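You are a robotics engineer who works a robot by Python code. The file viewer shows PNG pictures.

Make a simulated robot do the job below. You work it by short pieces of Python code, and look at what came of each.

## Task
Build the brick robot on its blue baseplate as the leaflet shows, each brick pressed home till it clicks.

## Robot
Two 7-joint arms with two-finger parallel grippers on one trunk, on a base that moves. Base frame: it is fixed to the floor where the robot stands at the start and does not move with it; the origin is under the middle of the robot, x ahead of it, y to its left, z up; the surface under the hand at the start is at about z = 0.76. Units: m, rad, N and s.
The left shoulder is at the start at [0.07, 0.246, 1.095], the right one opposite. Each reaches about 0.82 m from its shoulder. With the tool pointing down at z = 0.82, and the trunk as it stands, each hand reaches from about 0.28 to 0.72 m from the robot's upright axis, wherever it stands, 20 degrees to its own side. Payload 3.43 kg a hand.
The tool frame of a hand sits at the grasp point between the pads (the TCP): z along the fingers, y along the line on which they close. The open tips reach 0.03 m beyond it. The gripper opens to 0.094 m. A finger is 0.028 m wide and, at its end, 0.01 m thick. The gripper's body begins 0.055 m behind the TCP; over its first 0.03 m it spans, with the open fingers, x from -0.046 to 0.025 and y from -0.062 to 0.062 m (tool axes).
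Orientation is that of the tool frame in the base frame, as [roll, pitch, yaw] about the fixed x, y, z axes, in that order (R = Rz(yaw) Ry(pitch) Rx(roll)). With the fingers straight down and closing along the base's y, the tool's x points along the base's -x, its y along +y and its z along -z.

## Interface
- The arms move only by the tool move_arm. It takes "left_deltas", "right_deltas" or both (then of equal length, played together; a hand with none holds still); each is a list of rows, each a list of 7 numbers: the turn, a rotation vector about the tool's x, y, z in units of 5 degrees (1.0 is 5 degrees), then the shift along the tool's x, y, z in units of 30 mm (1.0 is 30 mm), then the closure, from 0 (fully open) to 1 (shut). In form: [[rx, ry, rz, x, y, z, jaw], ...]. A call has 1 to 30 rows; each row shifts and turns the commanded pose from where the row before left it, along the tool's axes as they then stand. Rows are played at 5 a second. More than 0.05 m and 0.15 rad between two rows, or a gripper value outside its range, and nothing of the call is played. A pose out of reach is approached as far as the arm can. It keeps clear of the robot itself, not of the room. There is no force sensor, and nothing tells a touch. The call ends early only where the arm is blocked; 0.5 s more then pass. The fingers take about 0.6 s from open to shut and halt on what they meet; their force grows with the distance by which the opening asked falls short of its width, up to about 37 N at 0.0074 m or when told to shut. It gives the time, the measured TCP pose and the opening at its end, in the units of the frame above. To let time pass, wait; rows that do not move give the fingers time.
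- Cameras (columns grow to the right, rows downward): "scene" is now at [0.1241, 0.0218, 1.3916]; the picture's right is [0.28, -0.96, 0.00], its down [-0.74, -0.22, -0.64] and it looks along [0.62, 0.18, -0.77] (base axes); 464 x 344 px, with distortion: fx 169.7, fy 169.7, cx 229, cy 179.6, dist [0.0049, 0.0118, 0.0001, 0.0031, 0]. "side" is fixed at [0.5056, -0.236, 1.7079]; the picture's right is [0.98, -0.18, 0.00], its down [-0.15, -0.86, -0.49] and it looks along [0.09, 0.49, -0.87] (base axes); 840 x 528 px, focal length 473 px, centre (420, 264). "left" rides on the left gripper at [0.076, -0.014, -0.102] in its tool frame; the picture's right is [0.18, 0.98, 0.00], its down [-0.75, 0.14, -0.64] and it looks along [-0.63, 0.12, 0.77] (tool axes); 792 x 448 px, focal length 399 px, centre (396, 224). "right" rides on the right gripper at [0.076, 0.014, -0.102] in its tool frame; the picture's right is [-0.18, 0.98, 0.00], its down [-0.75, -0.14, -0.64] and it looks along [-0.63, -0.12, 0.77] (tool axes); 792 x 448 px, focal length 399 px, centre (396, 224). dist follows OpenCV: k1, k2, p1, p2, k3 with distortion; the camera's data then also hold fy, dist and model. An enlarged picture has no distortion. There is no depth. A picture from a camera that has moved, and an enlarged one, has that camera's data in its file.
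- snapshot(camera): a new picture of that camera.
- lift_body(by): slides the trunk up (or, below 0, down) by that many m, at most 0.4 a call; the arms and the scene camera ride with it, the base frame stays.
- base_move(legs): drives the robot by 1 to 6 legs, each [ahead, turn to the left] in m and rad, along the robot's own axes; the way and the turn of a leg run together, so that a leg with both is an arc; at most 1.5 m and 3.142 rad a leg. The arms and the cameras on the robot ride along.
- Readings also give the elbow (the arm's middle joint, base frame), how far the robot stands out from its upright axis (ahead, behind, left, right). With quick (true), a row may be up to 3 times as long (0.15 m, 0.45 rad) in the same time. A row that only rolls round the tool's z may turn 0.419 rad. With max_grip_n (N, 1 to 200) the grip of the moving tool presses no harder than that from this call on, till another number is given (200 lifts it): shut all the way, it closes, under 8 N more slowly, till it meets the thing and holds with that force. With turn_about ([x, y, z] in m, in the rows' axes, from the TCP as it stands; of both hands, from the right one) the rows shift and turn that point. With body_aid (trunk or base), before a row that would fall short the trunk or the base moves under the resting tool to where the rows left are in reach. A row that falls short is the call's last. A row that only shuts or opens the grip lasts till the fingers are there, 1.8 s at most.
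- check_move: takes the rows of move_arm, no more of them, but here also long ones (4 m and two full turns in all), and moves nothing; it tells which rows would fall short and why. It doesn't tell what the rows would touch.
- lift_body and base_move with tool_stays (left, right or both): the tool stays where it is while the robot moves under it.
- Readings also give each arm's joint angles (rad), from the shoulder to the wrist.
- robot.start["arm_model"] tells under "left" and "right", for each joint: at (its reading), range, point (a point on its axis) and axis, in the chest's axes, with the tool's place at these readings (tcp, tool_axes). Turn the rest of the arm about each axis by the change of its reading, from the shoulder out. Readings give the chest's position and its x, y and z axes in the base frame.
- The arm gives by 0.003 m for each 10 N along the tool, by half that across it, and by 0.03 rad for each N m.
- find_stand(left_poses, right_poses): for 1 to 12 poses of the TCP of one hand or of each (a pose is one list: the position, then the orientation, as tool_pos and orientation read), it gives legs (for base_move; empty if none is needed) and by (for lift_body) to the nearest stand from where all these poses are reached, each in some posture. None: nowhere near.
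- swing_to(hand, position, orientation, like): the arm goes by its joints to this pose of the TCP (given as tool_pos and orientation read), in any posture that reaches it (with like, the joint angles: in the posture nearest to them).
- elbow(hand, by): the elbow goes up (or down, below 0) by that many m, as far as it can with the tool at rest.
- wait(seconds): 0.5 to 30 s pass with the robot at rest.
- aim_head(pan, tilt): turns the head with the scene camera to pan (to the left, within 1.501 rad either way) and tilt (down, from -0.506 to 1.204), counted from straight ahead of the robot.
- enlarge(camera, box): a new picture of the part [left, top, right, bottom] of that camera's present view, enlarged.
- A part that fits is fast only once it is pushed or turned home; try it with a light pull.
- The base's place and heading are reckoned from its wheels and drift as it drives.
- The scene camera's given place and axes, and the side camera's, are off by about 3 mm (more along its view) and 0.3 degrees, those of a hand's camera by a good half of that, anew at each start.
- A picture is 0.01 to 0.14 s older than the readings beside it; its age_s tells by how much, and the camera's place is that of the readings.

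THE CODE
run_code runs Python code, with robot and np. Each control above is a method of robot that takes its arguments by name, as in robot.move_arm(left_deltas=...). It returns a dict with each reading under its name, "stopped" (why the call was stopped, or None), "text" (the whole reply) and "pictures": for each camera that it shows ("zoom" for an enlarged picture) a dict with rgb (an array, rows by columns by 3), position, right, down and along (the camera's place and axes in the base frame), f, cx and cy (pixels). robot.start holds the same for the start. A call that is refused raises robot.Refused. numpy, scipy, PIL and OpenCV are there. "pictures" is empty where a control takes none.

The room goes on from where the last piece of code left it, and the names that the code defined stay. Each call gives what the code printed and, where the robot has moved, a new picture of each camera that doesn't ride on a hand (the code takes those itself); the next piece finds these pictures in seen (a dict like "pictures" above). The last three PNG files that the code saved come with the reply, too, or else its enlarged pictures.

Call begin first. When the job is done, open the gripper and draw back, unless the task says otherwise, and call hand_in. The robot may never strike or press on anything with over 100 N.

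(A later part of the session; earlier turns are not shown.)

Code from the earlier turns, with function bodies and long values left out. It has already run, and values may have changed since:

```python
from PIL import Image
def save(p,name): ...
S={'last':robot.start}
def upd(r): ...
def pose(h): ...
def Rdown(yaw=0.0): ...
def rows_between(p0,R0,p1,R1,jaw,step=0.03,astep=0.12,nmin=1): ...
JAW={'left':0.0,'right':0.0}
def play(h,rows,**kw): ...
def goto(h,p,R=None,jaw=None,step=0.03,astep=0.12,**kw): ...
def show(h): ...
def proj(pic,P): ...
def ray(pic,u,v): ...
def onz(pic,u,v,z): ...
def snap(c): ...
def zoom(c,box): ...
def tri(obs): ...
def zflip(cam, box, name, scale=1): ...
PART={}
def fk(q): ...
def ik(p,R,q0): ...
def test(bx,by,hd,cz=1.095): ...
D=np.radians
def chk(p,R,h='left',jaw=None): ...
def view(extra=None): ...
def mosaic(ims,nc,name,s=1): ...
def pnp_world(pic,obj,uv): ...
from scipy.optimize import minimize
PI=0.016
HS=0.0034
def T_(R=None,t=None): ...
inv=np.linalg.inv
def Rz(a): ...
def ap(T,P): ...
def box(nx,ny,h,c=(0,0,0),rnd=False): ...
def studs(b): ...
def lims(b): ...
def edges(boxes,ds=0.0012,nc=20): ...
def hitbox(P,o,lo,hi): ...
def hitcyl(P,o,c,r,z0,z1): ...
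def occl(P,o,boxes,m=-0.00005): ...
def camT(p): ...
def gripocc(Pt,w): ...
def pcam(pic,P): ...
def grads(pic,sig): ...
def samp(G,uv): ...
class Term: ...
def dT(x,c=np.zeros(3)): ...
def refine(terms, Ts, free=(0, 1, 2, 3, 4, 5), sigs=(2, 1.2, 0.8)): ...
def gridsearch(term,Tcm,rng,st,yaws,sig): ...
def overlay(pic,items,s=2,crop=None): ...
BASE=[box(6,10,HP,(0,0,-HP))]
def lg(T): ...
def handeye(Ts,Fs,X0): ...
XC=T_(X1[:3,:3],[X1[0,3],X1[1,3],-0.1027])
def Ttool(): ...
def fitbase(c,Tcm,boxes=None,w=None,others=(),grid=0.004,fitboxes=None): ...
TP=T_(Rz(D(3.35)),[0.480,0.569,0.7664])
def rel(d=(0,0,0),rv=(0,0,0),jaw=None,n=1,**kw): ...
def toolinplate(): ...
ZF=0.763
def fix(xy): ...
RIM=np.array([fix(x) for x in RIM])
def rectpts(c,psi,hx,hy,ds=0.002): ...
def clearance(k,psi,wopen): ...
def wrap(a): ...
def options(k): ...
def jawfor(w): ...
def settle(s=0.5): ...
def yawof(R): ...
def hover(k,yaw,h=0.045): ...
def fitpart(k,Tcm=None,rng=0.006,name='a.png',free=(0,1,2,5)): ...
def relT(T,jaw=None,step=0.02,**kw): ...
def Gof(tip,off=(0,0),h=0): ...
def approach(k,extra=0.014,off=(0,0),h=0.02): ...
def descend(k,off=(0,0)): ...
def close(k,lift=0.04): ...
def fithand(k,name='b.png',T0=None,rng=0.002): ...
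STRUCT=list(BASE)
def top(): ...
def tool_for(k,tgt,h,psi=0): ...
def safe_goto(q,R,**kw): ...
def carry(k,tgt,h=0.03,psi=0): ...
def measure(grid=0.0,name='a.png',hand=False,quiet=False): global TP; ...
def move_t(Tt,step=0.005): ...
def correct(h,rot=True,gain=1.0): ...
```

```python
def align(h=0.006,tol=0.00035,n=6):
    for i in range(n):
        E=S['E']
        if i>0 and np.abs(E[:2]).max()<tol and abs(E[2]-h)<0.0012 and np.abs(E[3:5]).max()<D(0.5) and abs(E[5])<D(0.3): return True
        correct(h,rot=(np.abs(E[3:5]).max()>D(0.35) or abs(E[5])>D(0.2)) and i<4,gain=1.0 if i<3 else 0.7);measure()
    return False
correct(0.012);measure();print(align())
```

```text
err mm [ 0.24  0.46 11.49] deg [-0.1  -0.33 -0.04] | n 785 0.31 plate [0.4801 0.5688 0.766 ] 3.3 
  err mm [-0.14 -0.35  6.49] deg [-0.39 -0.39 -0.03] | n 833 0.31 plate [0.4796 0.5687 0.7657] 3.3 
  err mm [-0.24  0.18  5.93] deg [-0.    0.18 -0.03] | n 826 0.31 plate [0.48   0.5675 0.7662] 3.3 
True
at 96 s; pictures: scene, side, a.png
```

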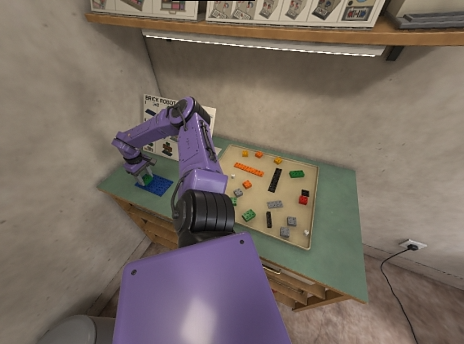

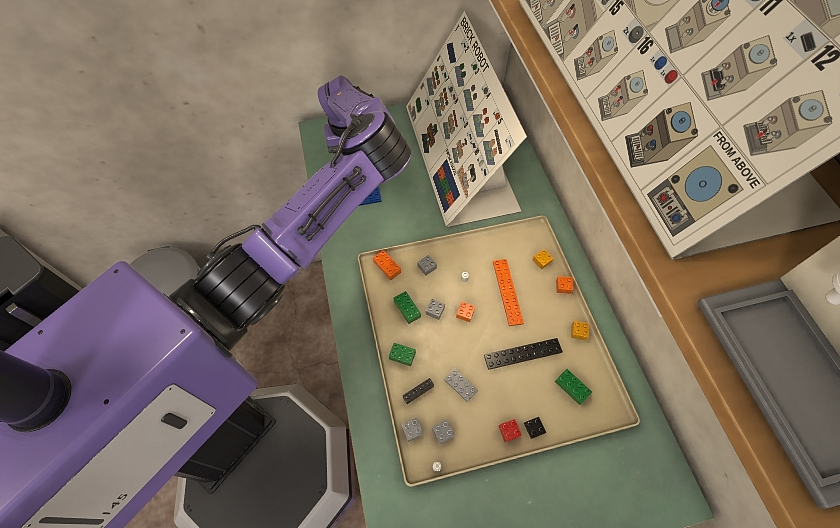

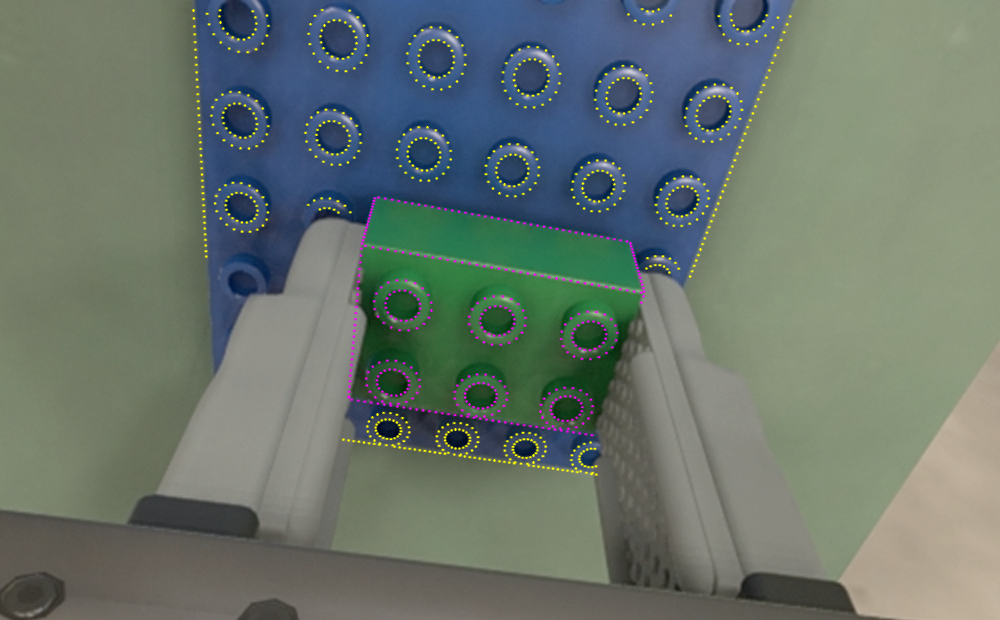

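```python
def pstep(dz,name='a.png',dxy=(0,0)):
    d=(XC@S['F'])[:3,:3]@np.array([dxy[0],dxy[1],-dz])
    r=rel(d,n=max(1,int(np.ceil(abs(dz)/0.0015))));settle();S['cmd']-=dz
    E=measure(grid=0,hand=True,quiet=True,name=name) if abs(dz)<0.0021 else None
    if E is None:
        S['F']=inv(XC)@inv(T_(None,d*0.5))@XC@S['F'];E=measure(grid=0,hand=True,quiet=True,name=name)
    slip=lg(inv(PART[S['k']]['H'])@S['Hm'])
    print('  cmd %.1f'%(S['cmd']*1000),'err',np.round(E[:3]*1000,2),np.round(np.degrees(E[3:]),2),'slip',np.round(slip[:3]*1000,2),'~N %.0f'%((E[2]-slip[2]-S['cmd'])/0.0003),'z',S['last']['left_tool_pos'][2],r['stopped'] or '')
    return E
S['cmd']=S['E'][2]
for i in range(6): pstep(0.0015)
```

```text
cmd 4.4 err [-0.19  0.09  4.9 ] [-0.27  0.43  0.11] slip [-0.11 -0.1   0.16] ~N 1 z 0.8073 
  cmd 2.9 err [-0.06  0.19  3.64] [-0.16  0.33  0.11] slip [-0.11 -0.05  0.1 ] ~N 2 z 0.8058 
  cmd 1.4 err [-0.09  0.54  2.48] [-0.08  0.35  0.07] slip [-0.11 -0.    0.08] ~N 3 z 0.8055 
  cmd -0.1 err [-0.08  0.56  2.21] [0.01 0.35 0.02] slip [-0.11  0.02  0.07] ~N 7 z 0.8052 
  cmd -1.6 err [-0.08  0.57  2.04] [0.03 0.32 0.  ] slip [-0.09  0.    0.09] ~N 12 z 0.8051 
  cmd -3.1 err [-0.08  0.62  1.89] [0.12 0.32 0.03] slip [-0.1   0.05  0.04] ~N 16 z 0.8051
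at 102 s; pictures: scene, side, a.png
```

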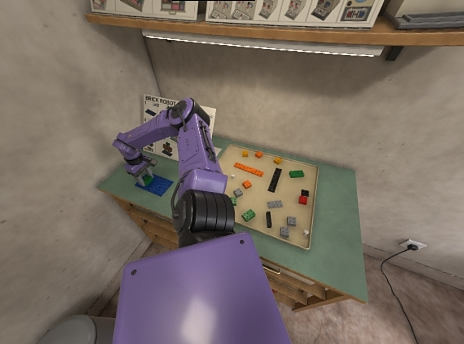

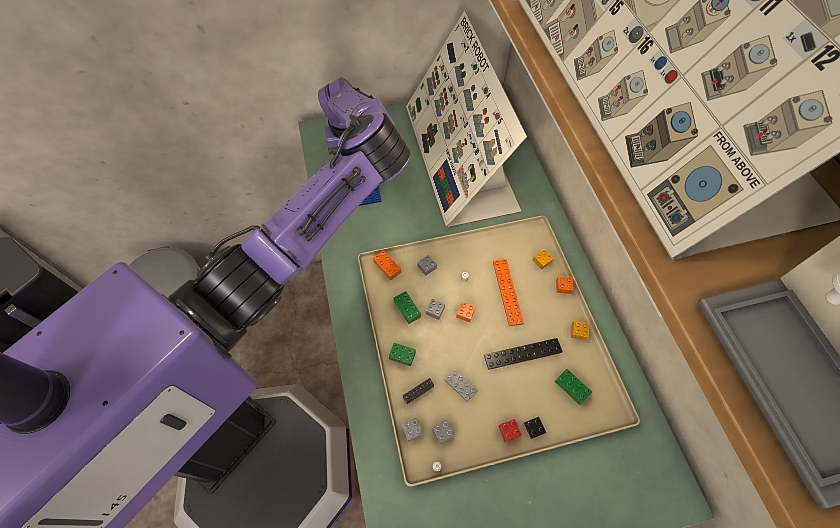

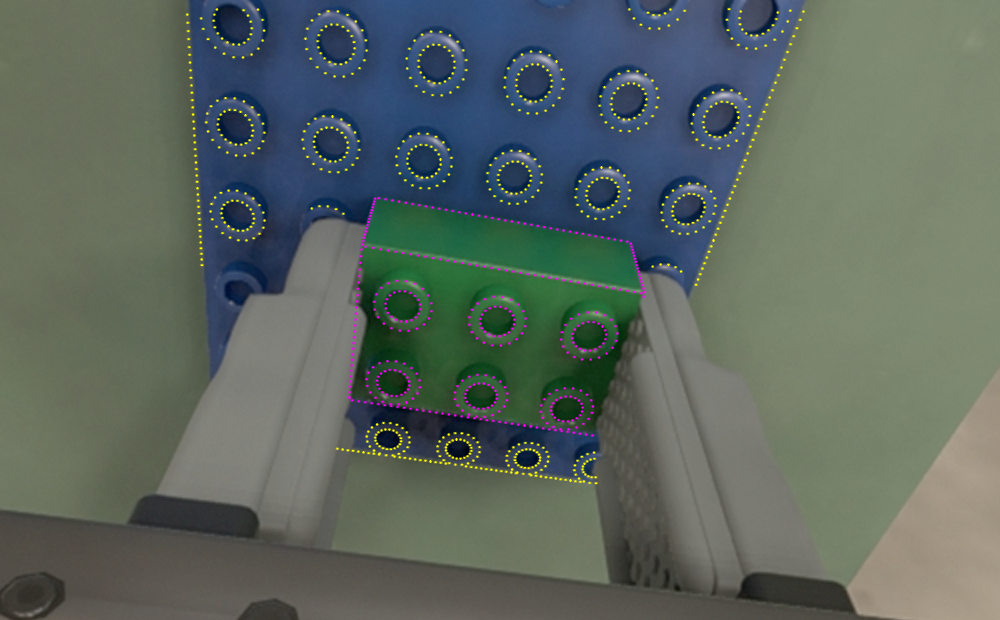

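```python
for i in range(4):
    E=pstep(0.0015)
    if E[2]<0.0005: break
```

```text
cmd -4.6 err [-0.06  0.58  1.74] [ 0.26  0.21 -0.06] slip [-0.07  0.02  0.1 ] ~N 21 z 0.8049 
  cmd -6.1 err [-0.13  0.61  1.49] [0.3  0.27 0.  ] slip [-0.14  0.04  0.06] ~N 25 z 0.8046 
  cmd -7.6 err [-0.23  0.87 -0.94] [0.46 0.52 0.16] slip [-0.23  0.29 -0.1 ] ~N 22 z 0.8022
at 105 s; pictures: scene, side, a.png
```

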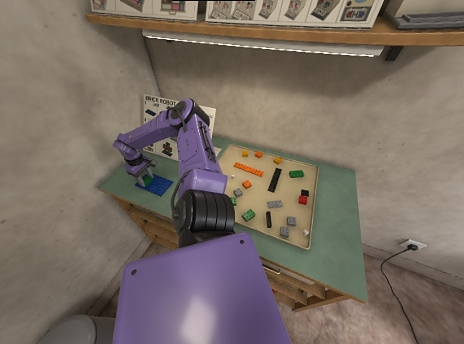

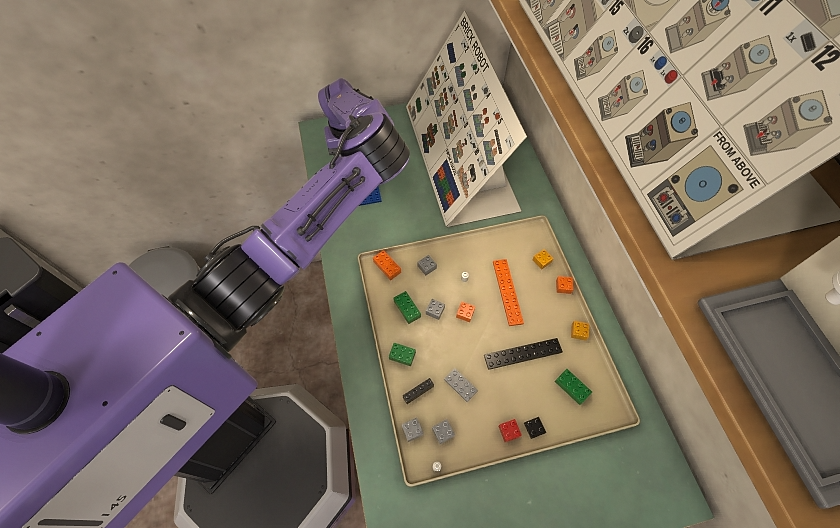

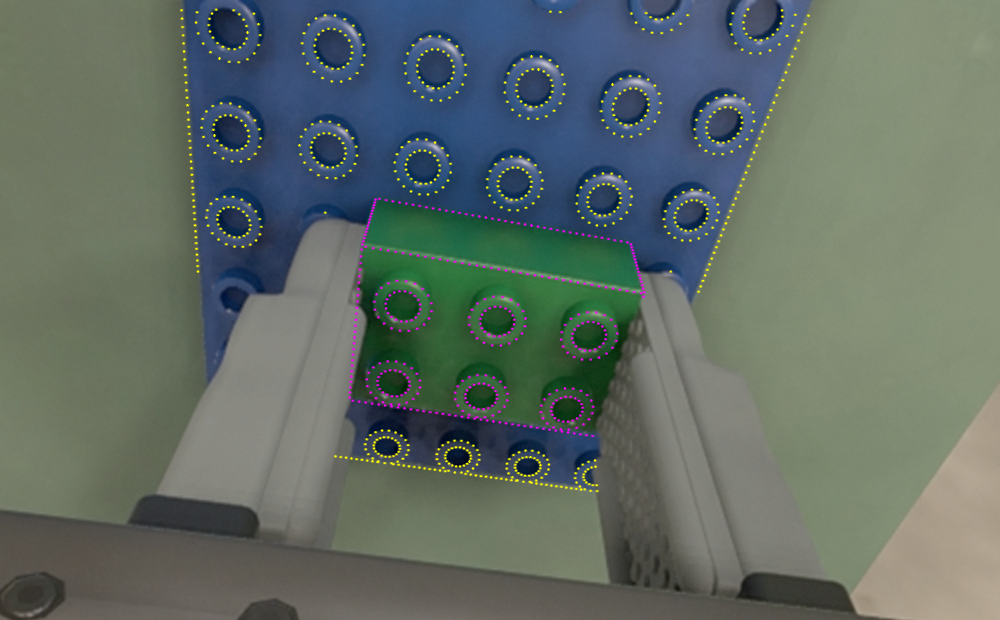

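```python
for dz in (-0.002,-0.002,-0.002,-0.0015,-0.0015,-0.001): pstep(dz)
for dz in (0.0015,0.0015): pstep(dz)
```

```text
cmd -5.6 err [-0.2   0.88 -0.97] [0.44 0.45 0.13] slip [-0.21  0.28 -0.1 ] ~N 16 z 0.8022 
  cmd -3.6 err [-0.23  0.89 -0.98] [0.41 0.53 0.16] slip [-0.24  0.29 -0.1 ] ~N 9 z 0.8021 
  cmd -1.6 err [-0.2   0.86 -0.94] [0.38 0.48 0.11] slip [-0.21  0.27 -0.07] ~N 2 z 0.8021 
  cmd -0.1 err [-0.18  0.83 -0.93] [0.33 0.42 0.1 ] slip [-0.17  0.24 -0.03] ~N -3 z 0.8046 
  cmd 1.4 err [-0.19  0.84 -0.94] [0.34 0.44 0.11] slip [-0.19  0.24 -0.03] ~N -8 z 0.8067 
  cmd 2.4 err [-0.17  0.85 -0.95] [0.36 0.39 0.07] slip [-0.18  0.25 -0.04] ~N -11 z 0.8078 
  cmd 0.9 err [-0.18  0.82 -0.93] [0.31 0.45 0.11] slip [-0.18  0.23 -0.02] ~N -6 z 0.8046 
  cmd -0.6 err [-0.19  0.82 -0.92] [0.32 0.45 0.08] slip [-0.2   0.23 -0.01] ~N -1 z 0.8033
at 114 s; pictures: scene, side, a.png
```

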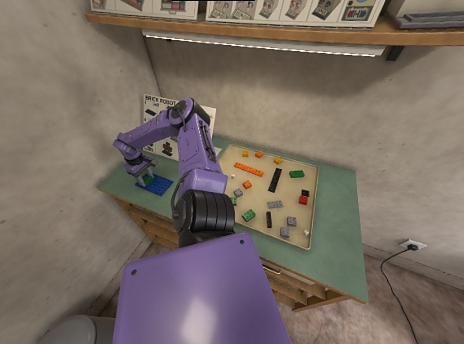

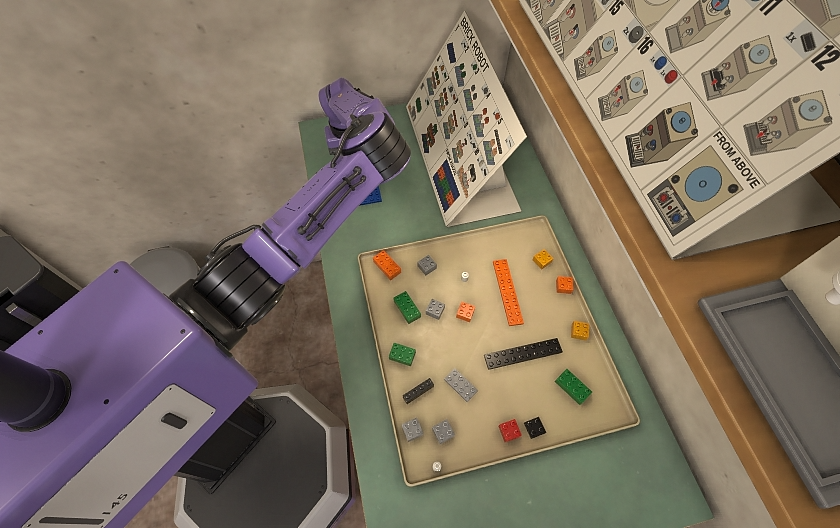

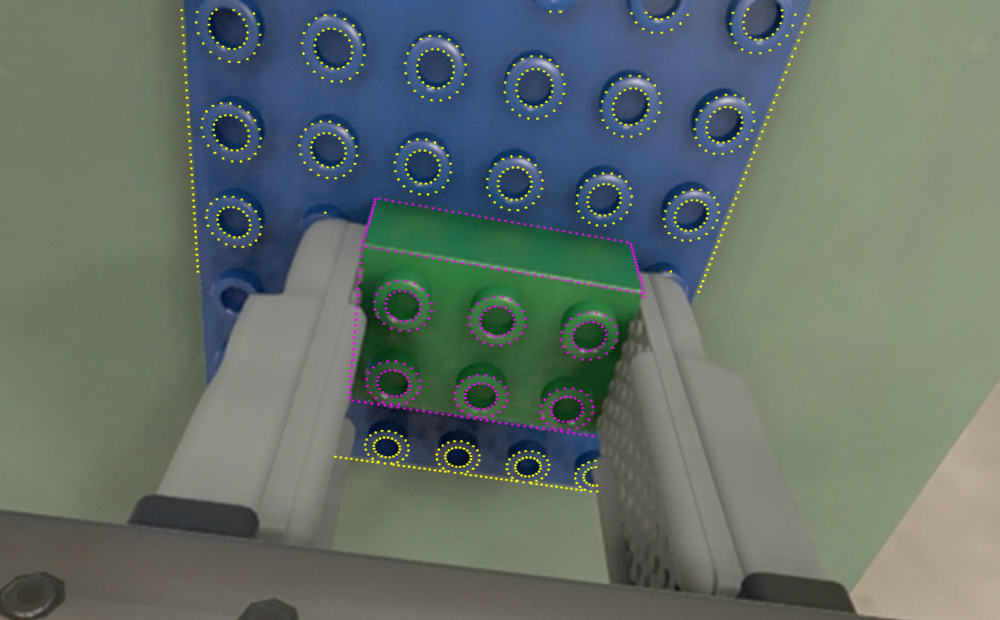

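```python
def release(extra=0.012,up=0.04):
    k=S['k'];p=PART[k];b=dict(p['box'][0])
    rel(jaw=jawfor(b['nx']*PI+extra));rel(n=2)
    d=(XC@S['F'])[:3,:3]@np.array([0,0,up]);rel(d,n=max(2,int(up/0.008)));settle()
    S['F']=inv(XC)@inv(T_(None,d))@XC@S['F']
    if abs(S['tgt'][0,0])<0.5: b['nx'],b['ny']=b['ny'],b['nx']
    b['c']=S['tgt'][:3,3].copy();STRUCT.append(b);show('left')
release()
goto('left',[0.476,0.575,0.835],Rdown(D(93.3)),jaw=0);settle();settle()
c=view();F,sc,t=fitbase(c,inv(Ttool()@XC)@TP,STRUCT,grid=0.003);print(sc)
uv=pcam(c,ap(F,np.array([[-0.008,0.032,0.01]])))[0];print(uv)
z=zoom('left',[uv[0]-130,uv[1]-85,uv[0]+130,uv[1]+62])
t=Term(z,STRUCT,F,0.094)
Image.fromarray(overlay(z,[(t.uv(F),(255,255,0))],2)).save('a.png');CZ=(c,z,F)
```

```text
left [0.472  0.6005 0.8431] [ 3.14   0.014 -1.514] 0.0603 [2.587, 1.243, -2.065, 1.428, 1.569, -1.335, 0.15] t 117.2
0.3202307367683847
[390.13100128 172.37049104]
at 119 s; pictures: scene, side, a.png
```

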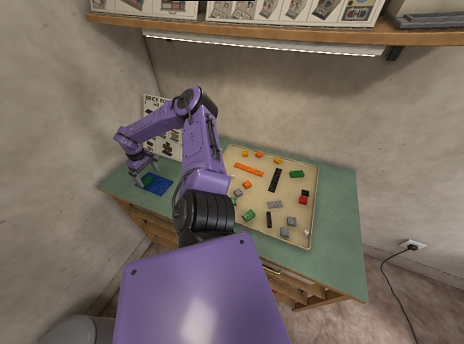

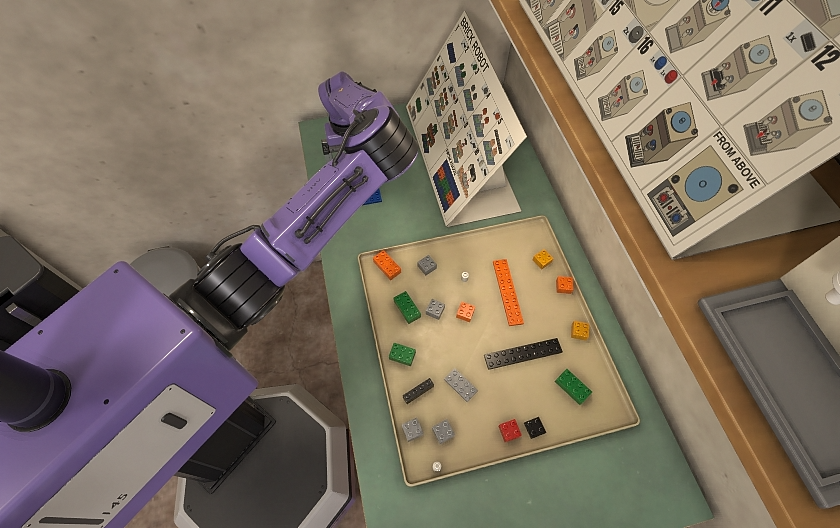

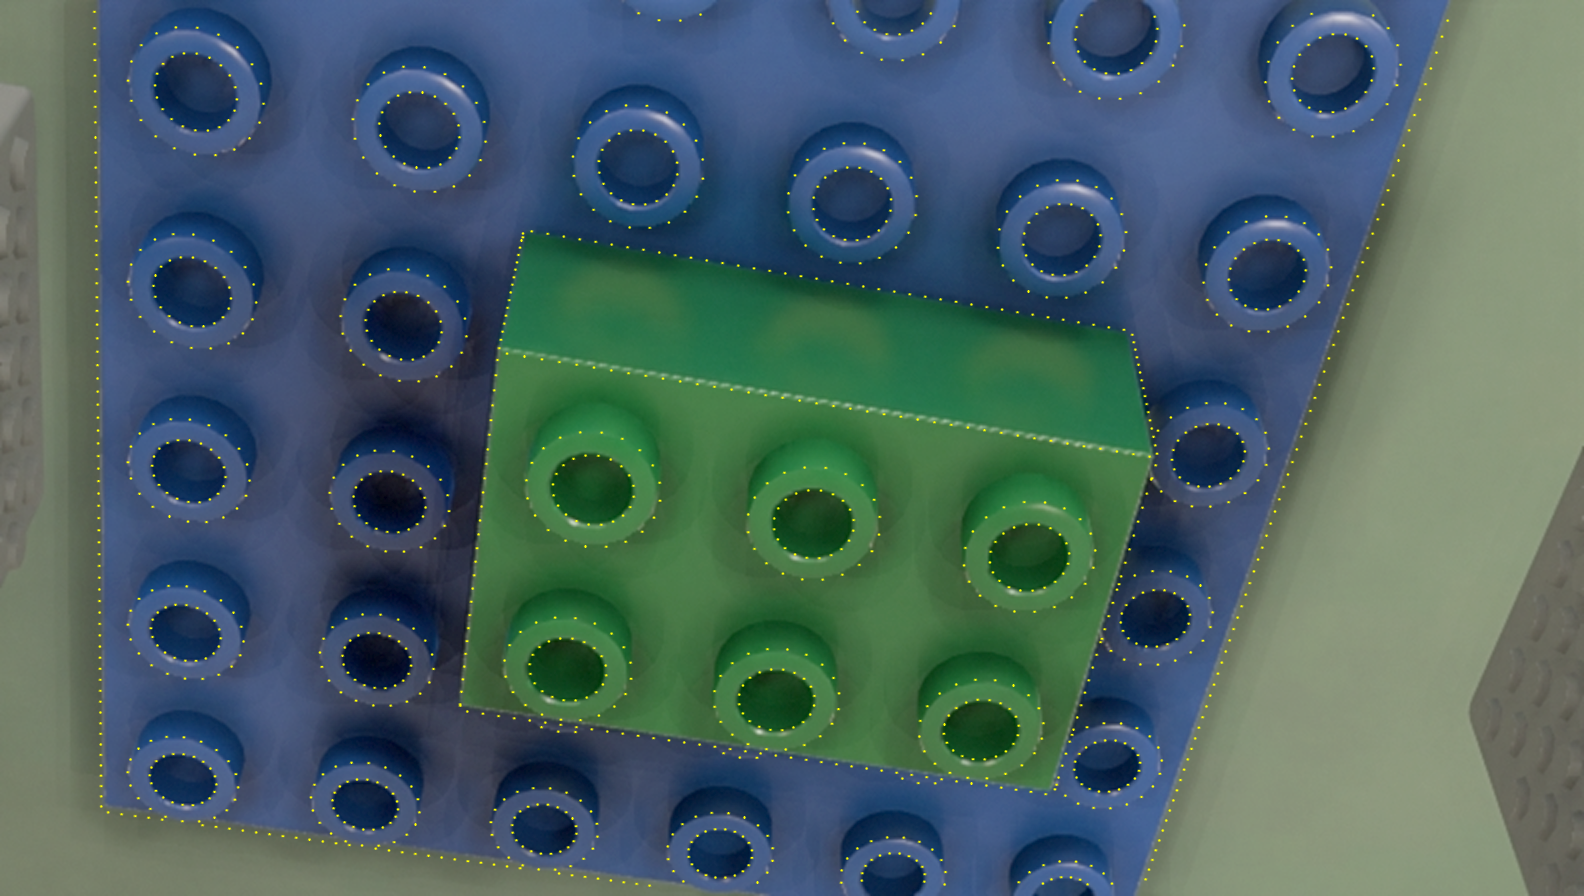

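```python
def dimderiv(t,boxes):
    A=np.zeros((len(t.P),3,5));al=np.vstack([studs(b) for b in boxes])
    for i,(p,k) in enumerate(zip(t.P,t.K)):
        if k<2:
            s=al[np.argmin(np.linalg.norm(al+[0,0,HS]-p,axis=1))];d=p-s;d[2]=0;d/=np.linalg.norm(d);A[i,:,k]=d;A[i,2,2]=1
        else:
            for b in boxes:
                lo,hi=lims(b)
                if np.all(p>lo-1e-6)&np.all(p<hi+1e-6):
                    A[i,:2,3]=(np.abs(p-lo)[:2]<1e-6)*1.-(np.abs(p-hi)[:2]<1e-6)
                    if b['h']>0.01 and k==2: A[i,2,4]=1
    return A
c,z,F=CZ
for pics in ([z],[c],[z,c]):
    ts=[Term(p_,STRUCT,F,0.094) for p_ in pics];As=[dimderiv(t,STRUCT) for t in ts];P0=[t.P.copy() for t in ts]
    x=np.zeros(10)
    for sg in (1.5,1.0):
        def f(x):
            T=F@dT(x[:6]*[1e-3,1e-3,1e-3,1e-2,1e-2,1e-2],np.array([0,0.03,0.0]));o=0
            for t,A,P in zip(ts,As,P0): t.P=P+A[:,:,:4]@x[6:]*1e-3;o+=t.resp(T,sg*(1.5 if t.pic is z else .8)).mean()
            return -o*30
        r=minimize(f,x,method='Powell',options=dict(xtol=1e-2,ftol=1e-5));x=r.x
    print(np.round(x,2),-r.fun/30,'dRO dRI dHS dGAP')
```

```text
[ 0.04 -0.03 -0.17  0.05  0.31  0.08 -1.88  0.02  0.31  0.21] 0.4731240191503289 dRO dRI dHS dGAP
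[-0.01 -0.1  -0.08 -0.01  0.06  0.04 -1.92 -0.02  0.31  0.3 ] 0.3864829706769826 dRO dRI dHS dGAP
[ 0.03 -0.06 -0.14  0.05  0.24  0.05 -1.89  0.01  0.31  0.23] 0.8577464769125445 dRO dRI dHS dGAP
at 119 s; pictures: none, as the robot has not moved
```

```python
HS=0.00368;GAP=0.0003;RO=0.0047
for pic in (c,z):
  for kinds in ((0,1,2,3,4),(1,2,3,4),(1,)):
    out=[]
    for fb in (STRUCT[:1],STRUCT[1:]):
        t=Term(pic,STRUCT,F,0.094,kinds=kinds,fitboxes=fb);M,sc=refine([t],[F],sigs=(1.2,.8) if pic is c else (2,1.2));out.append(M)
    Tb=T_(None,[-0.008,0.032,0]);E=lg(inv(out[0]@Tb)@out[1]@Tb);print(kinds,np.round(E[:3]*1000,2),np.round(np.degrees(E[3:]),2))
print(S['last']['chest position'])
```

```text
(0, 1, 2, 3, 4) [ 0.12 -0.32  0.66] [0.03 0.33 0.22]
(1, 2, 3, 4) [ 0.18 -0.47  0.78] [-0.23  0.22  0.08]
(1,) [-0.04 -0.04  0.18] [0.37 0.45 0.19]
(0, 1, 2, 3, 4) [ 0.06 -0.22  0.45] [0.29 0.24 0.01]
(1, 2, 3, 4) [ 0.06 -0.27  0.52] [0.24 0.3  0.04]
(1,) [-0.02  0.14  0.15] [0.84 0.3  0.06]
[0.0812, 0.0002, 1.0965]
at 119 s; pictures: none, as the robot has not moved
```

```python
HS=0.0036;GAP=0.00022
def leave(yaw=60):
    p,R=pose('left');zt=max(0.92,top()+0.06)
    if p[1]>0.38:
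        safe_goto([p[0],p[1],max(zt,p[2])],Rdown(yawof(R)))
        safe_goto([0.53,0.40,zt],Rdown(D(93)))
    safe_goto([0.62,0.26,0.94],Rdown(D(yaw)))
def trunk(z):
    d=z-S['last']['chest position'][2]
    if abs(d)>0.015:
        r=upd(robot.lift_body(by=float(d),tool_stays='left'));print('trunk',r['chest position'],r['stopped'])
leave();trunk(1.19);show('left')
hover('gr23B',63);fitpart('gr23B');save(view(),'l.png')
```

```text
trunk [0.0808, -0.0002, 1.1881] None
left [0.6197 0.258  0.9376] [ 3.138 -0.007 -2.098] 0.0937 [2.14, 0.208, -1.223, 2.162, 1.566, -1.061, -0.021] t 126.5
left hand would fall short: row 4, 5 (row 4: joint 4 at its end (1 is at the shoulder); short by 0.017 m and 0.0 rad; the last pose is in reach with the trunk moved by -0.2 m; with body_aid the robot looks for a place from which the rows are in reach)
code18:123: RuntimeWarning: Mean of empty slice.
  M=T_(R,[x,y,0]);sc=t.resp(Tcm@M,sig).mean()
numpy/_core/_methods.py:144: RuntimeWarning: invalid value encountered in scalar divide
  ret = ret.dtype.type(ret / rcount)
Traceback (most recent call last):
  File "code32", line 14, in <module>
    hover('gr23B',63);fitpart('gr23B');save(view(),'l.png')
                      ~~~~~~~^^^^^^^^^
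  File "code22", line 42, in fitpart
    t=Term(c,p['box'],Tcm,w);M,sc=gridsearch(t,Tcm,rng,0.001,[0] if rnd else D(np.array([-2.5,0,2.5])),1.5);Tcm=Tcm@M
                                                                                                                ~~~^~
ValueError: matmul: Input operand 1 does not have enough dimensions (has 0, gufunc core with signature (n?,k),(k,m?)->(n?,m?) requires 1)
at 127 s; pictures: scene, side
```

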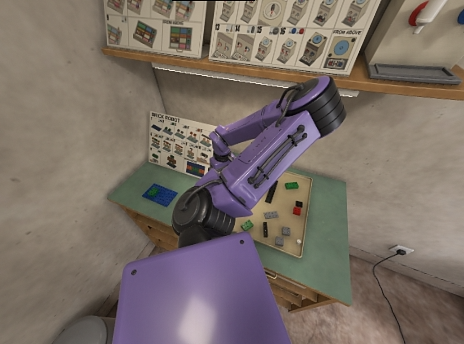

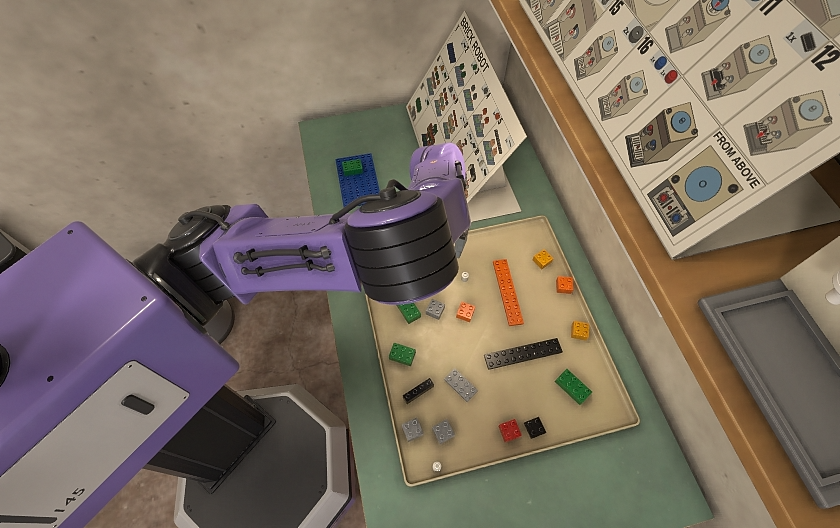

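```python
ZTR=0.86
def hover(k,yaw,h=0.045,tip=None):
    p=PART[k];b=p['box'][0];n=4 if b['nx']==b['ny'] else 2
    if b['rnd']: p['psi']=D(yaw)-np.pi/2
    else:
        cand=[p['psi']+i*2*np.pi/n for i in range(n)];p['psi']=min(cand,key=lambda a:abs(wrap(a+np.pi/2-D(yaw))))
    R=Rdown(p['psi']+np.pi/2)
    p['tip']=tip if tip is not None else (0.007 if p['t']=='B' else 0.001)
    tgt=np.r_[p['xy'],ZF+p['tip']+0.03+h]+R[:,0]*0.008
    p0,R0=pose('left')
    if p0[2]>ZTR+0.01: safe_goto([p0[0],p0[1],ZTR],R0)
    safe_goto(np.r_[tgt[:2],ZTR],R,jaw=0.0 if b['nx']>2 else jawfor(0.075))
    safe_goto(tgt,R);settle();show('left')
def carry(k,tgt,h=0.03,psi=0,body=None):
    p,R=pose('left');zt=max(0.88,top()+0.037+0.03)
    T=tool_for(k,tgt,h,psi);y1=yawof(T[:3,:3])
    safe_goto([p[0],p[1],ZTR],Rdown(yawof(R)))
    safe_goto([0.62,0.24,ZTR+0.01],Rdown((yawof(R)+y1)/2))
    if body: trunk(body)
    safe_goto([0.53,0.38,zt],Rdown(y1))
    safe_goto([T[0,3],T[1,3],max(zt,T[2,3])],T[:3,:3])
    safe_goto(T[:3,3],T[:3,:3],step=0.02);settle();show('left')
    S['tgt']=T_(Rz(psi),tgt);S['k']=k;S['F']=None
hover('gr23B',63);fitpart('gr23B');save(view(),'l.png')
```

```text
left [0.5257 0.0821 0.8442] [-3.139  0.005 -2.039] 0.0937 [2.164, -0.066, -0.543, 2.457, 2.108, -0.597, -0.209] t 131.6
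fit gr23B 442 0.33 world [0.5289 0.0887 0.7633] -27.1 in tool [-6.9  0.3 80.9]
at 132 s; pictures: scene, side, a.png, l.png
```

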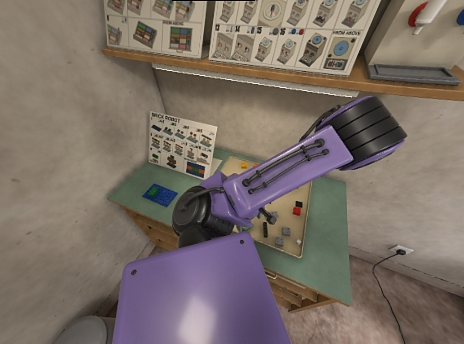

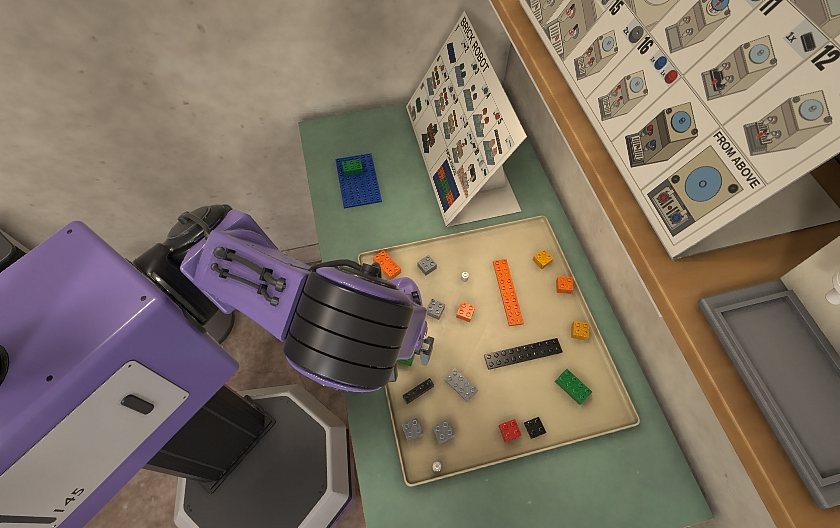

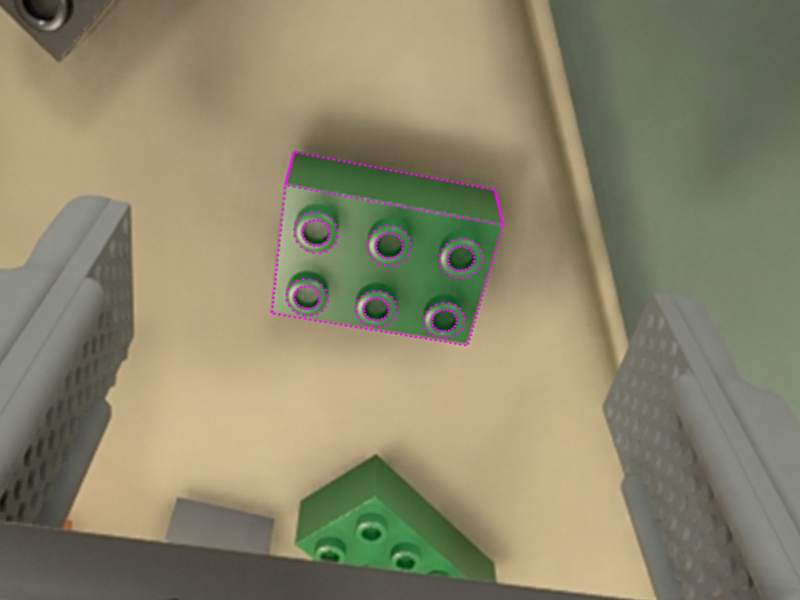

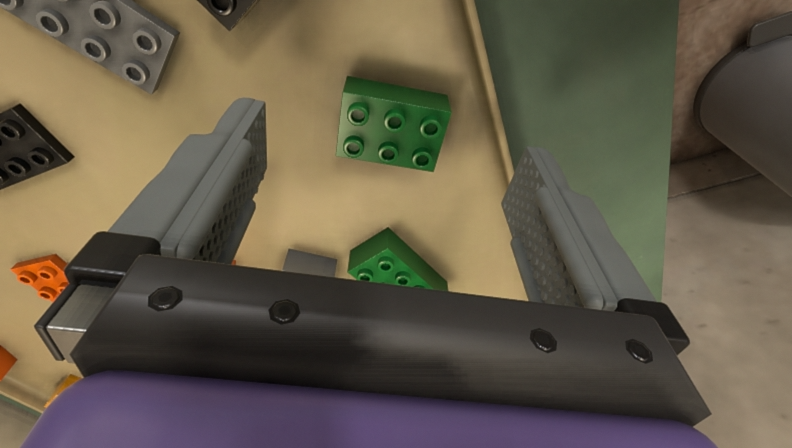

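```python
def inpart(k,u,v,zz):
    Tpc=inv(PART[k]['Tcm']);d=Tpc[:3,:3]@np.array([(u-395.5)/399.4,(v-223.5)/399.4,1]);o=Tpc[:3,3];return o+d*(zz-o[2])/d[2]
for zz in (0.0,0.007,0.012,0.018):
    print(zz,[np.round(inpart('gr23B',u,v,zz)*1000,1) for u,v in [(461,0),(486,100),(506,180),(475,0),(497,100)]])
z=zoom('side',[385,445,445,495]);save(z,'a.png')
z=zoom('left',[420,20,560,140]);save(z,'b.png')
```

```text
0.0 [array([-18.7, -55.2,   0. ]), array([-42.8, -16.6,   0. ]), array([-68.7,  25. ,   0. ]), array([-24.3, -56.2,   0. ]), array([-47.9, -17.6,   0. ])]
0.007 [array([-17.5, -56.3,   7. ]), array([-40.6, -19.3,   7. ]), array([-65.6,  20.8,   7. ]), array([-22.9, -57.4,   7. ]), array([-45.5, -20.2,   7. ])]
0.012 [array([-16.6, -57.2,  12. ]), array([-39.1, -21.1,  12. ]), array([-63.3,  17.8,  12. ]), array([-21.8, -58.2,  12. ]), array([-43.9, -22.1,  12. ])]
0.018 [array([-15.5, -58.2,  18. ]), array([-37.2, -23.4,  18. ]), array([-60.6,  14.1,  18. ]), array([-20.6, -59.1,  18. ]), array([-41.8, -24.3,  18. ])]
at 132 s; pictures: a.png, b.png
```

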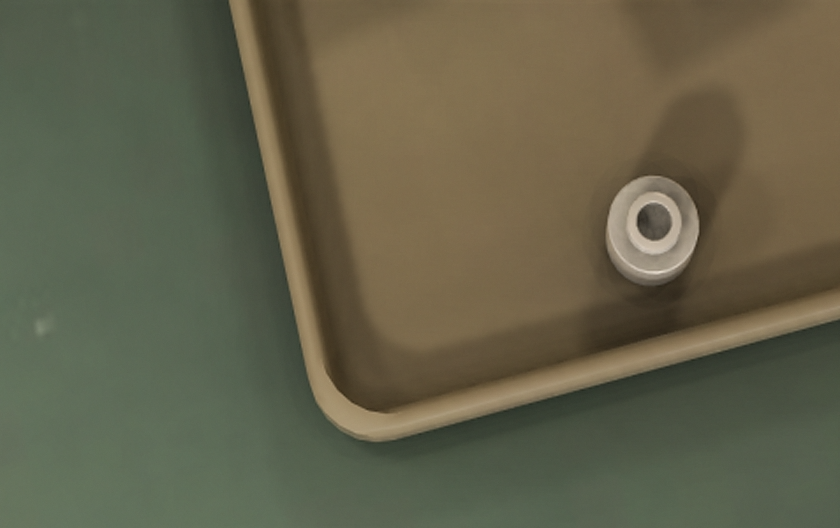

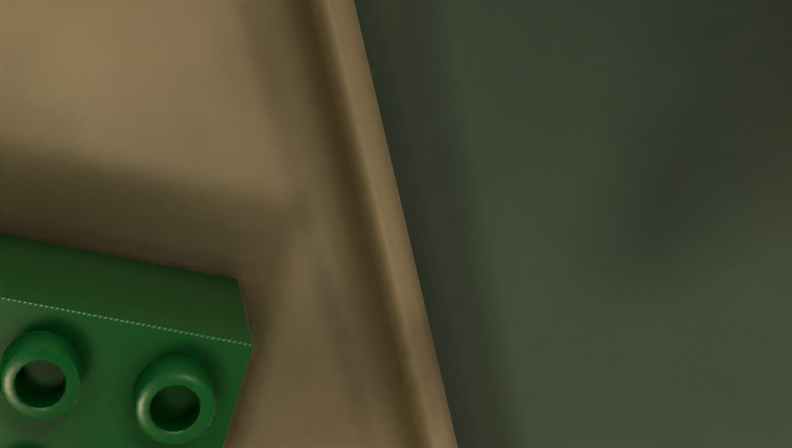

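```python
def pick(k,extra=0.012,off=(0,0)):
    approach(k,extra,off);descend(k,off);close(k);fithand(k)
pick('gr23B',0.009)
```

```text
fit gr23B 442 0.32 world [0.5286 0.0895 0.7627] -27.1 in tool [-0.   0.3 57.4]
fit gr23B 442 0.32 world [0.5285 0.089  0.7638] -27.1 in tool [ 0.3 -0.1 36.2]
left [0.5287 0.0891 0.8   ] [ 3.136e+00 -3.000e-03 -2.038e+00] 0.047 [1.988, -0.002, -0.511, 2.347, 2.265, -0.637, -0.316] t 136.9
left [0.5285 0.0897 0.8396] [ 3.137e+00 -3.000e-03 -2.038e+00] 0.047 [2.129, -0.038, -0.562, 2.436, 2.114, -0.618, -0.227] t 138.8
hand gr23B 415 0.36 pos mm [ 0.47  0.37 36.1 ] rot deg [0.58 0.33 0.44]
at 139 s; pictures: scene, side, a.png, b.png
```

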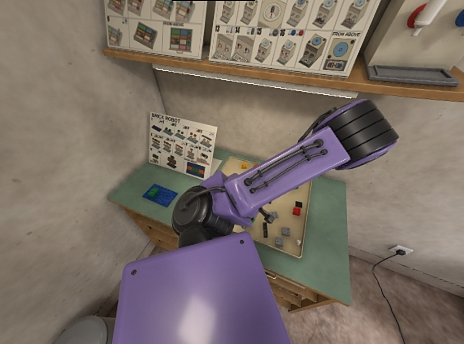

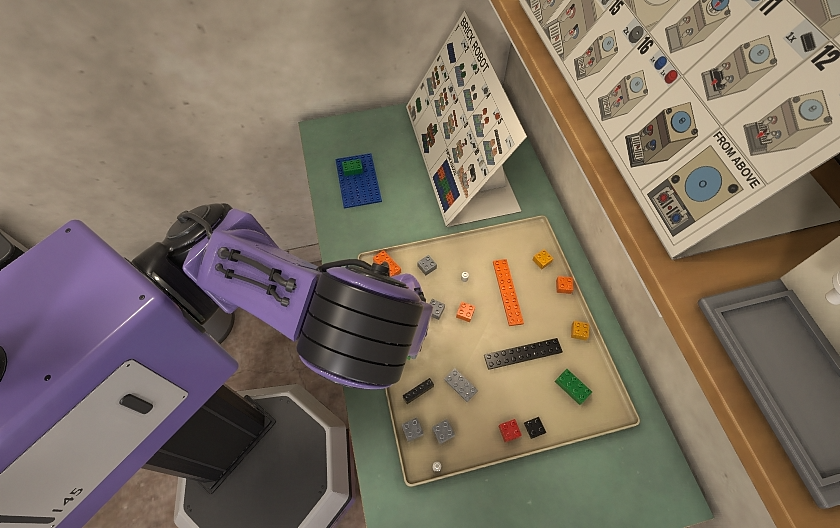

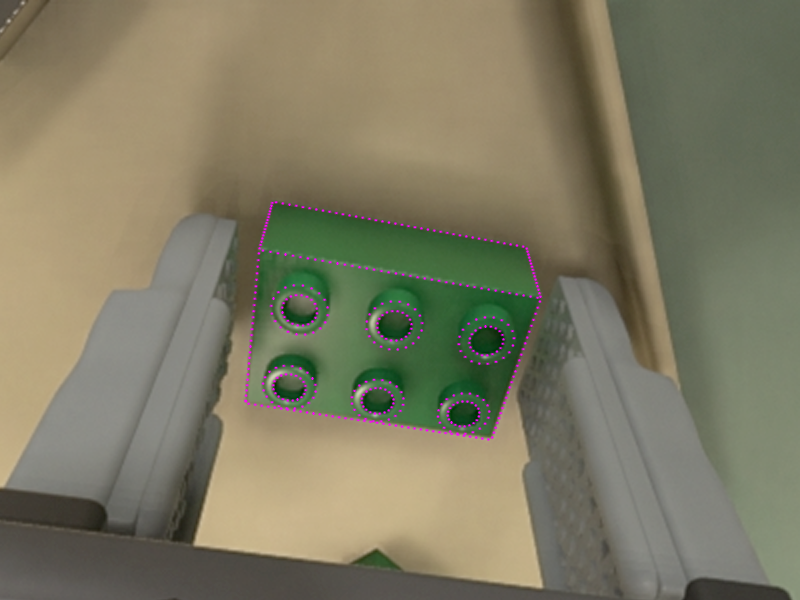

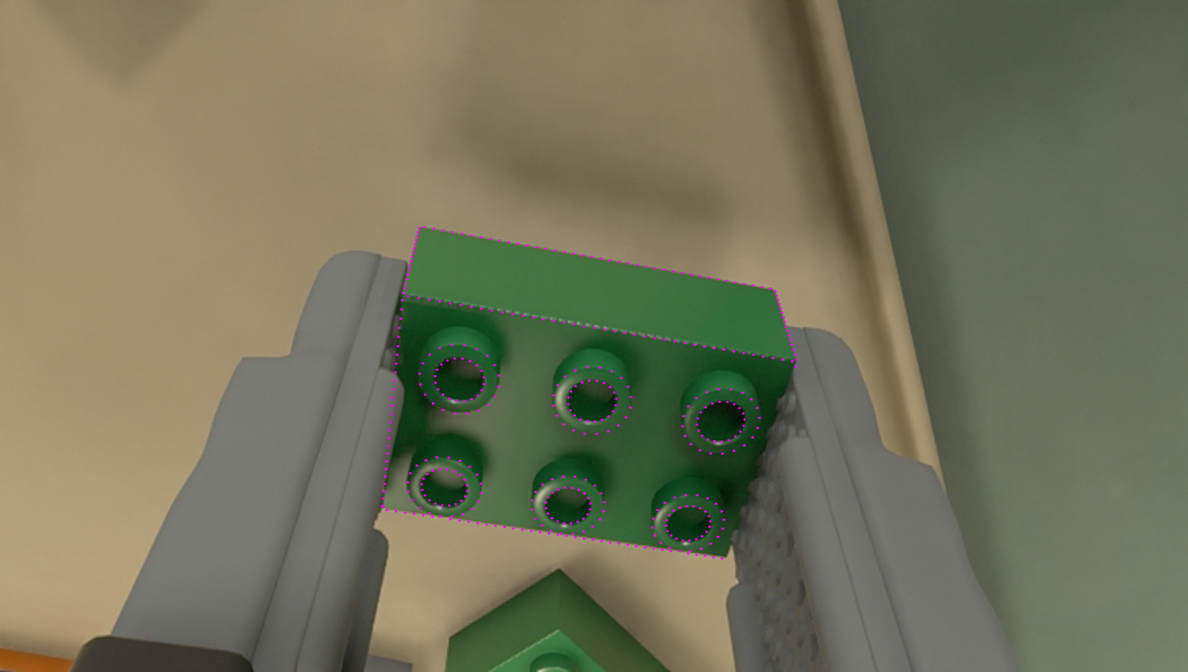

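```python
def lineup(h=0.006):
    E=measure(0.004)
    if np.abs(E[:2]).max()>0.0045: print('large error, look first');return False
    correct(0.012);measure();ok=align(h);print('aligned',ok);return ok
carry('gr23B',(-0.008,-0.032,0),body=1.10);lineup()
```

```text
trunk [0.0808, -0.0011, 1.1026] None
left [0.4741 0.5363 0.8304] [ 3.129  0.011 -1.5  ] 0.047 [2.438, 1.075, -1.826, 1.709, 1.527, -1.171, 0.047] t 148.8
  err mm [-0.49  0.6  29.85] deg [-0.08  0.21  0.22] | n 1291 0.32 plate [0.4799 0.5682 0.7647] 3.4 
  err mm [ 0.05  0.21 11.57] deg [ 0.17 -0.31 -0.16] | n 1079 0.31 plate [0.4799 0.5676 0.7654] 3.4 
  err mm [0.91 0.54 6.21] deg [ 0.13 -0.34 -0.2 ] | n 1028 0.3 plate [0.4805 0.5666 0.7661] 3.5 
  err mm [-0.03  0.17  6.08] deg [-0.04  0.16 -0.18] | n 1025 0.31 plate [0.4806 0.5683 0.7663] 3.5 
aligned True
at 153 s; pictures: scene, side, a.png
```

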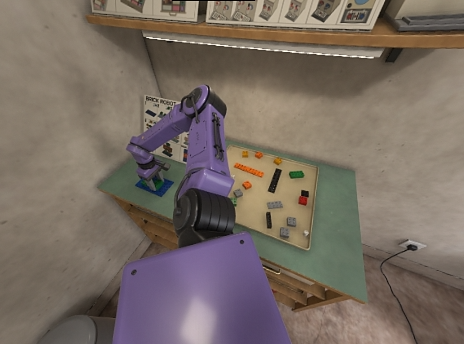

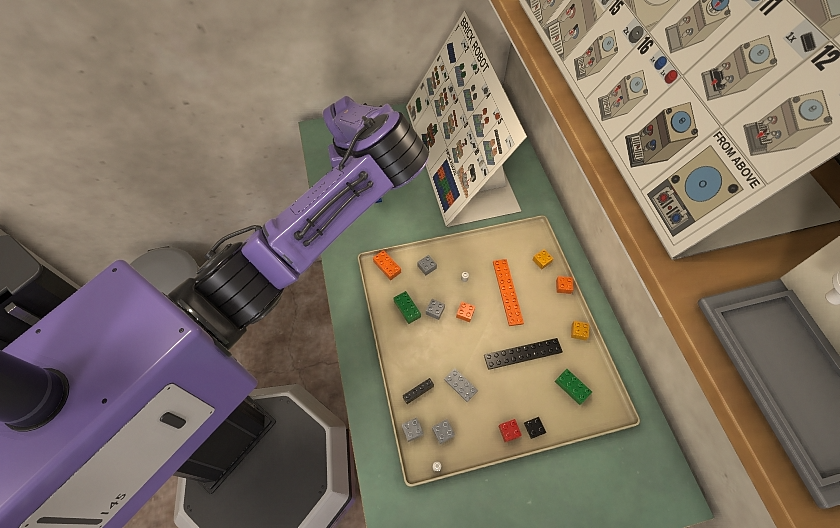

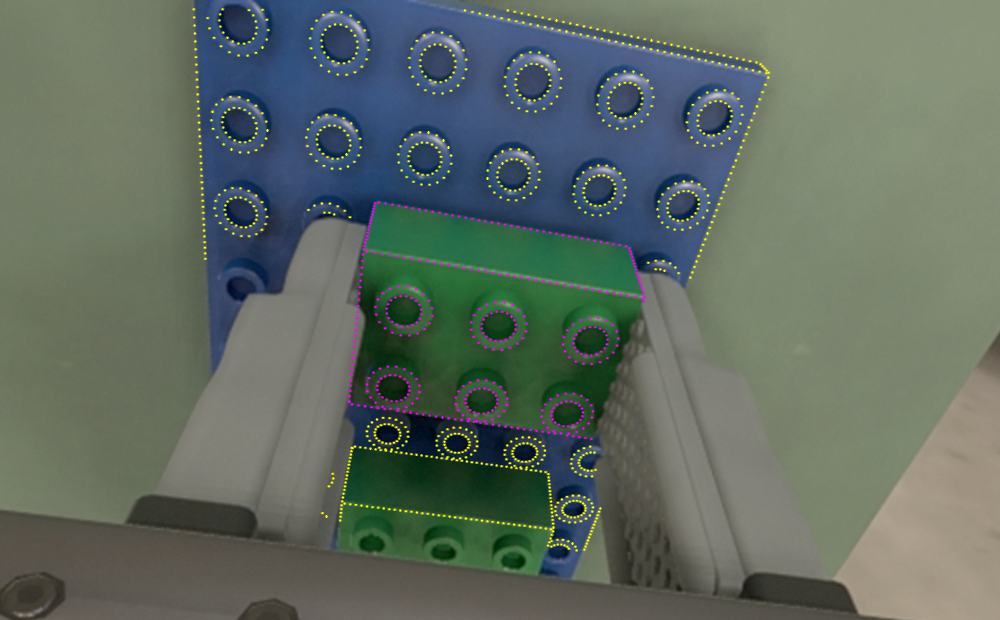

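```python
def force():
    slip=lg(inv(PART[S['k']]['H'])@S['Hm']);return (S['E'][2]-slip[2]-S['cmd'])/0.0003
def press(Nmax=40,start=True,step=0.0015):
    if start: S['cmd']=S['E'][2];S['zs']=None
    for i in range(25):
        z0=S['E'][2];N0=force();E=pstep(step)
        if S['last']['stopped']: return False
        if N0>3 and z0-E[2]>0.0012 and E[2]<0.0013:
            print('CLICK');pstep(0.001);return True
        if E[2]<0.0007 and force()>8: print('down without a seen click');return True
        if force()>Nmax or np.abs(E[:2]).max()>0.002 or np.abs(E[3:5]).max()>D(3): print('no click');return False
    return False
def unload():
    z=S['E'][2]-lg(inv(PART[S['k']]['H'])@S['Hm'])[2]
    d=(XC@S['F'])[:3,:3]@np.array([0,0,z-S['cmd']-0.0005]);rel(d,n=max(1,int(np.linalg.norm(d)/0.002)));settle();S['cmd']=z-0.0005
def pulltest(h=0.003):
    E0=S['E'].copy();z0=S['last']['left_tool_pos'][2]
    unload();pstep(-h/2);E=pstep(-h/2);dz=S['last']['left_tool_pos'][2]-z0
    ok=abs(E[2]-E0[2])<0.0005;print('pull: hand rose %.1f, brick against structure %.2f'%(dz*1000,(E[2]-E0[2])*1000),'FAST' if ok else 'LOOSE')
    pstep(h/2);pstep(h/2);return ok
if press(): ok=pulltest()
```

```text
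cmd 4.6 err [0.04 0.03 5.14] [-0.13  0.38  0.05] slip [-0.02 -0.17  0.28] ~N 1 z 0.807 
  cmd 3.1 err [-0.02  0.34  3.09] [-0.03  0.4   0.05] slip [-0.04 -0.07  0.21] ~N -1 z 0.8049 
  cmd 1.6 err [-0.02  0.37  2.84] [0.02 0.31 0.03] slip [-0.02 -0.06  0.2 ] ~N 4 z 0.8047 
  cmd 0.1 err [0.01 0.39 2.74] [ 0.18  0.22 -0.02] slip [ 0.   -0.04  0.19] ~N 8 z 0.8046 
  cmd -1.4 err [-0.02  0.38  2.52] [0.15 0.34 0.03] slip [-0.02 -0.04  0.18] ~N 13 z 0.8044 
  cmd -2.9 err [-0.01  0.43  2.32] [ 0.25  0.17 -0.02] slip [ 0.01 -0.02  0.16] ~N 17 z 0.8042 
  cmd -4.4 err [-0.03  0.39  2.21] [0.23 0.29 0.05] slip [-0.02 -0.03  0.17] ~N 22 z 0.8041 
  cmd -5.9 err [-0.01  0.53 -0.17] [ 0.33  0.13 -0.03] slip [-0.    0.1   0.04] ~N 19 z 0.8009 
CLICK
  cmd -6.9 err [ 0.02  0.51 -0.29] [ 0.37  0.12 -0.04] slip [0.   0.08 0.08] ~N 22 z 0.8007 
  cmd 0.6 err [ 0.01  0.5  -0.29] [ 0.25  0.12 -0.03] slip [0.01 0.09 0.08] ~N -3 z 0.8008 
  cmd 2.1 err [ 0.03  0.51 -0.3 ] [ 0.23  0.09 -0.06] slip [0.02 0.09 0.08] ~N -8 z 0.8043 
pull: hand rose 3.6, brick against structure -0.01 FAST
  cmd 0.6 err [ 0.01  0.52 -0.31] [ 0.25  0.15 -0.04] slip [-0.    0.1   0.06] ~N -3 z 0.8018 
  cmd -0.9 err [ 0.03  0.48 -0.28] [ 0.2   0.11 -0.06] slip [0.02 0.07 0.08] ~N 2 z 0.8007
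at 168 s; pictures: scene, side, a.png
```

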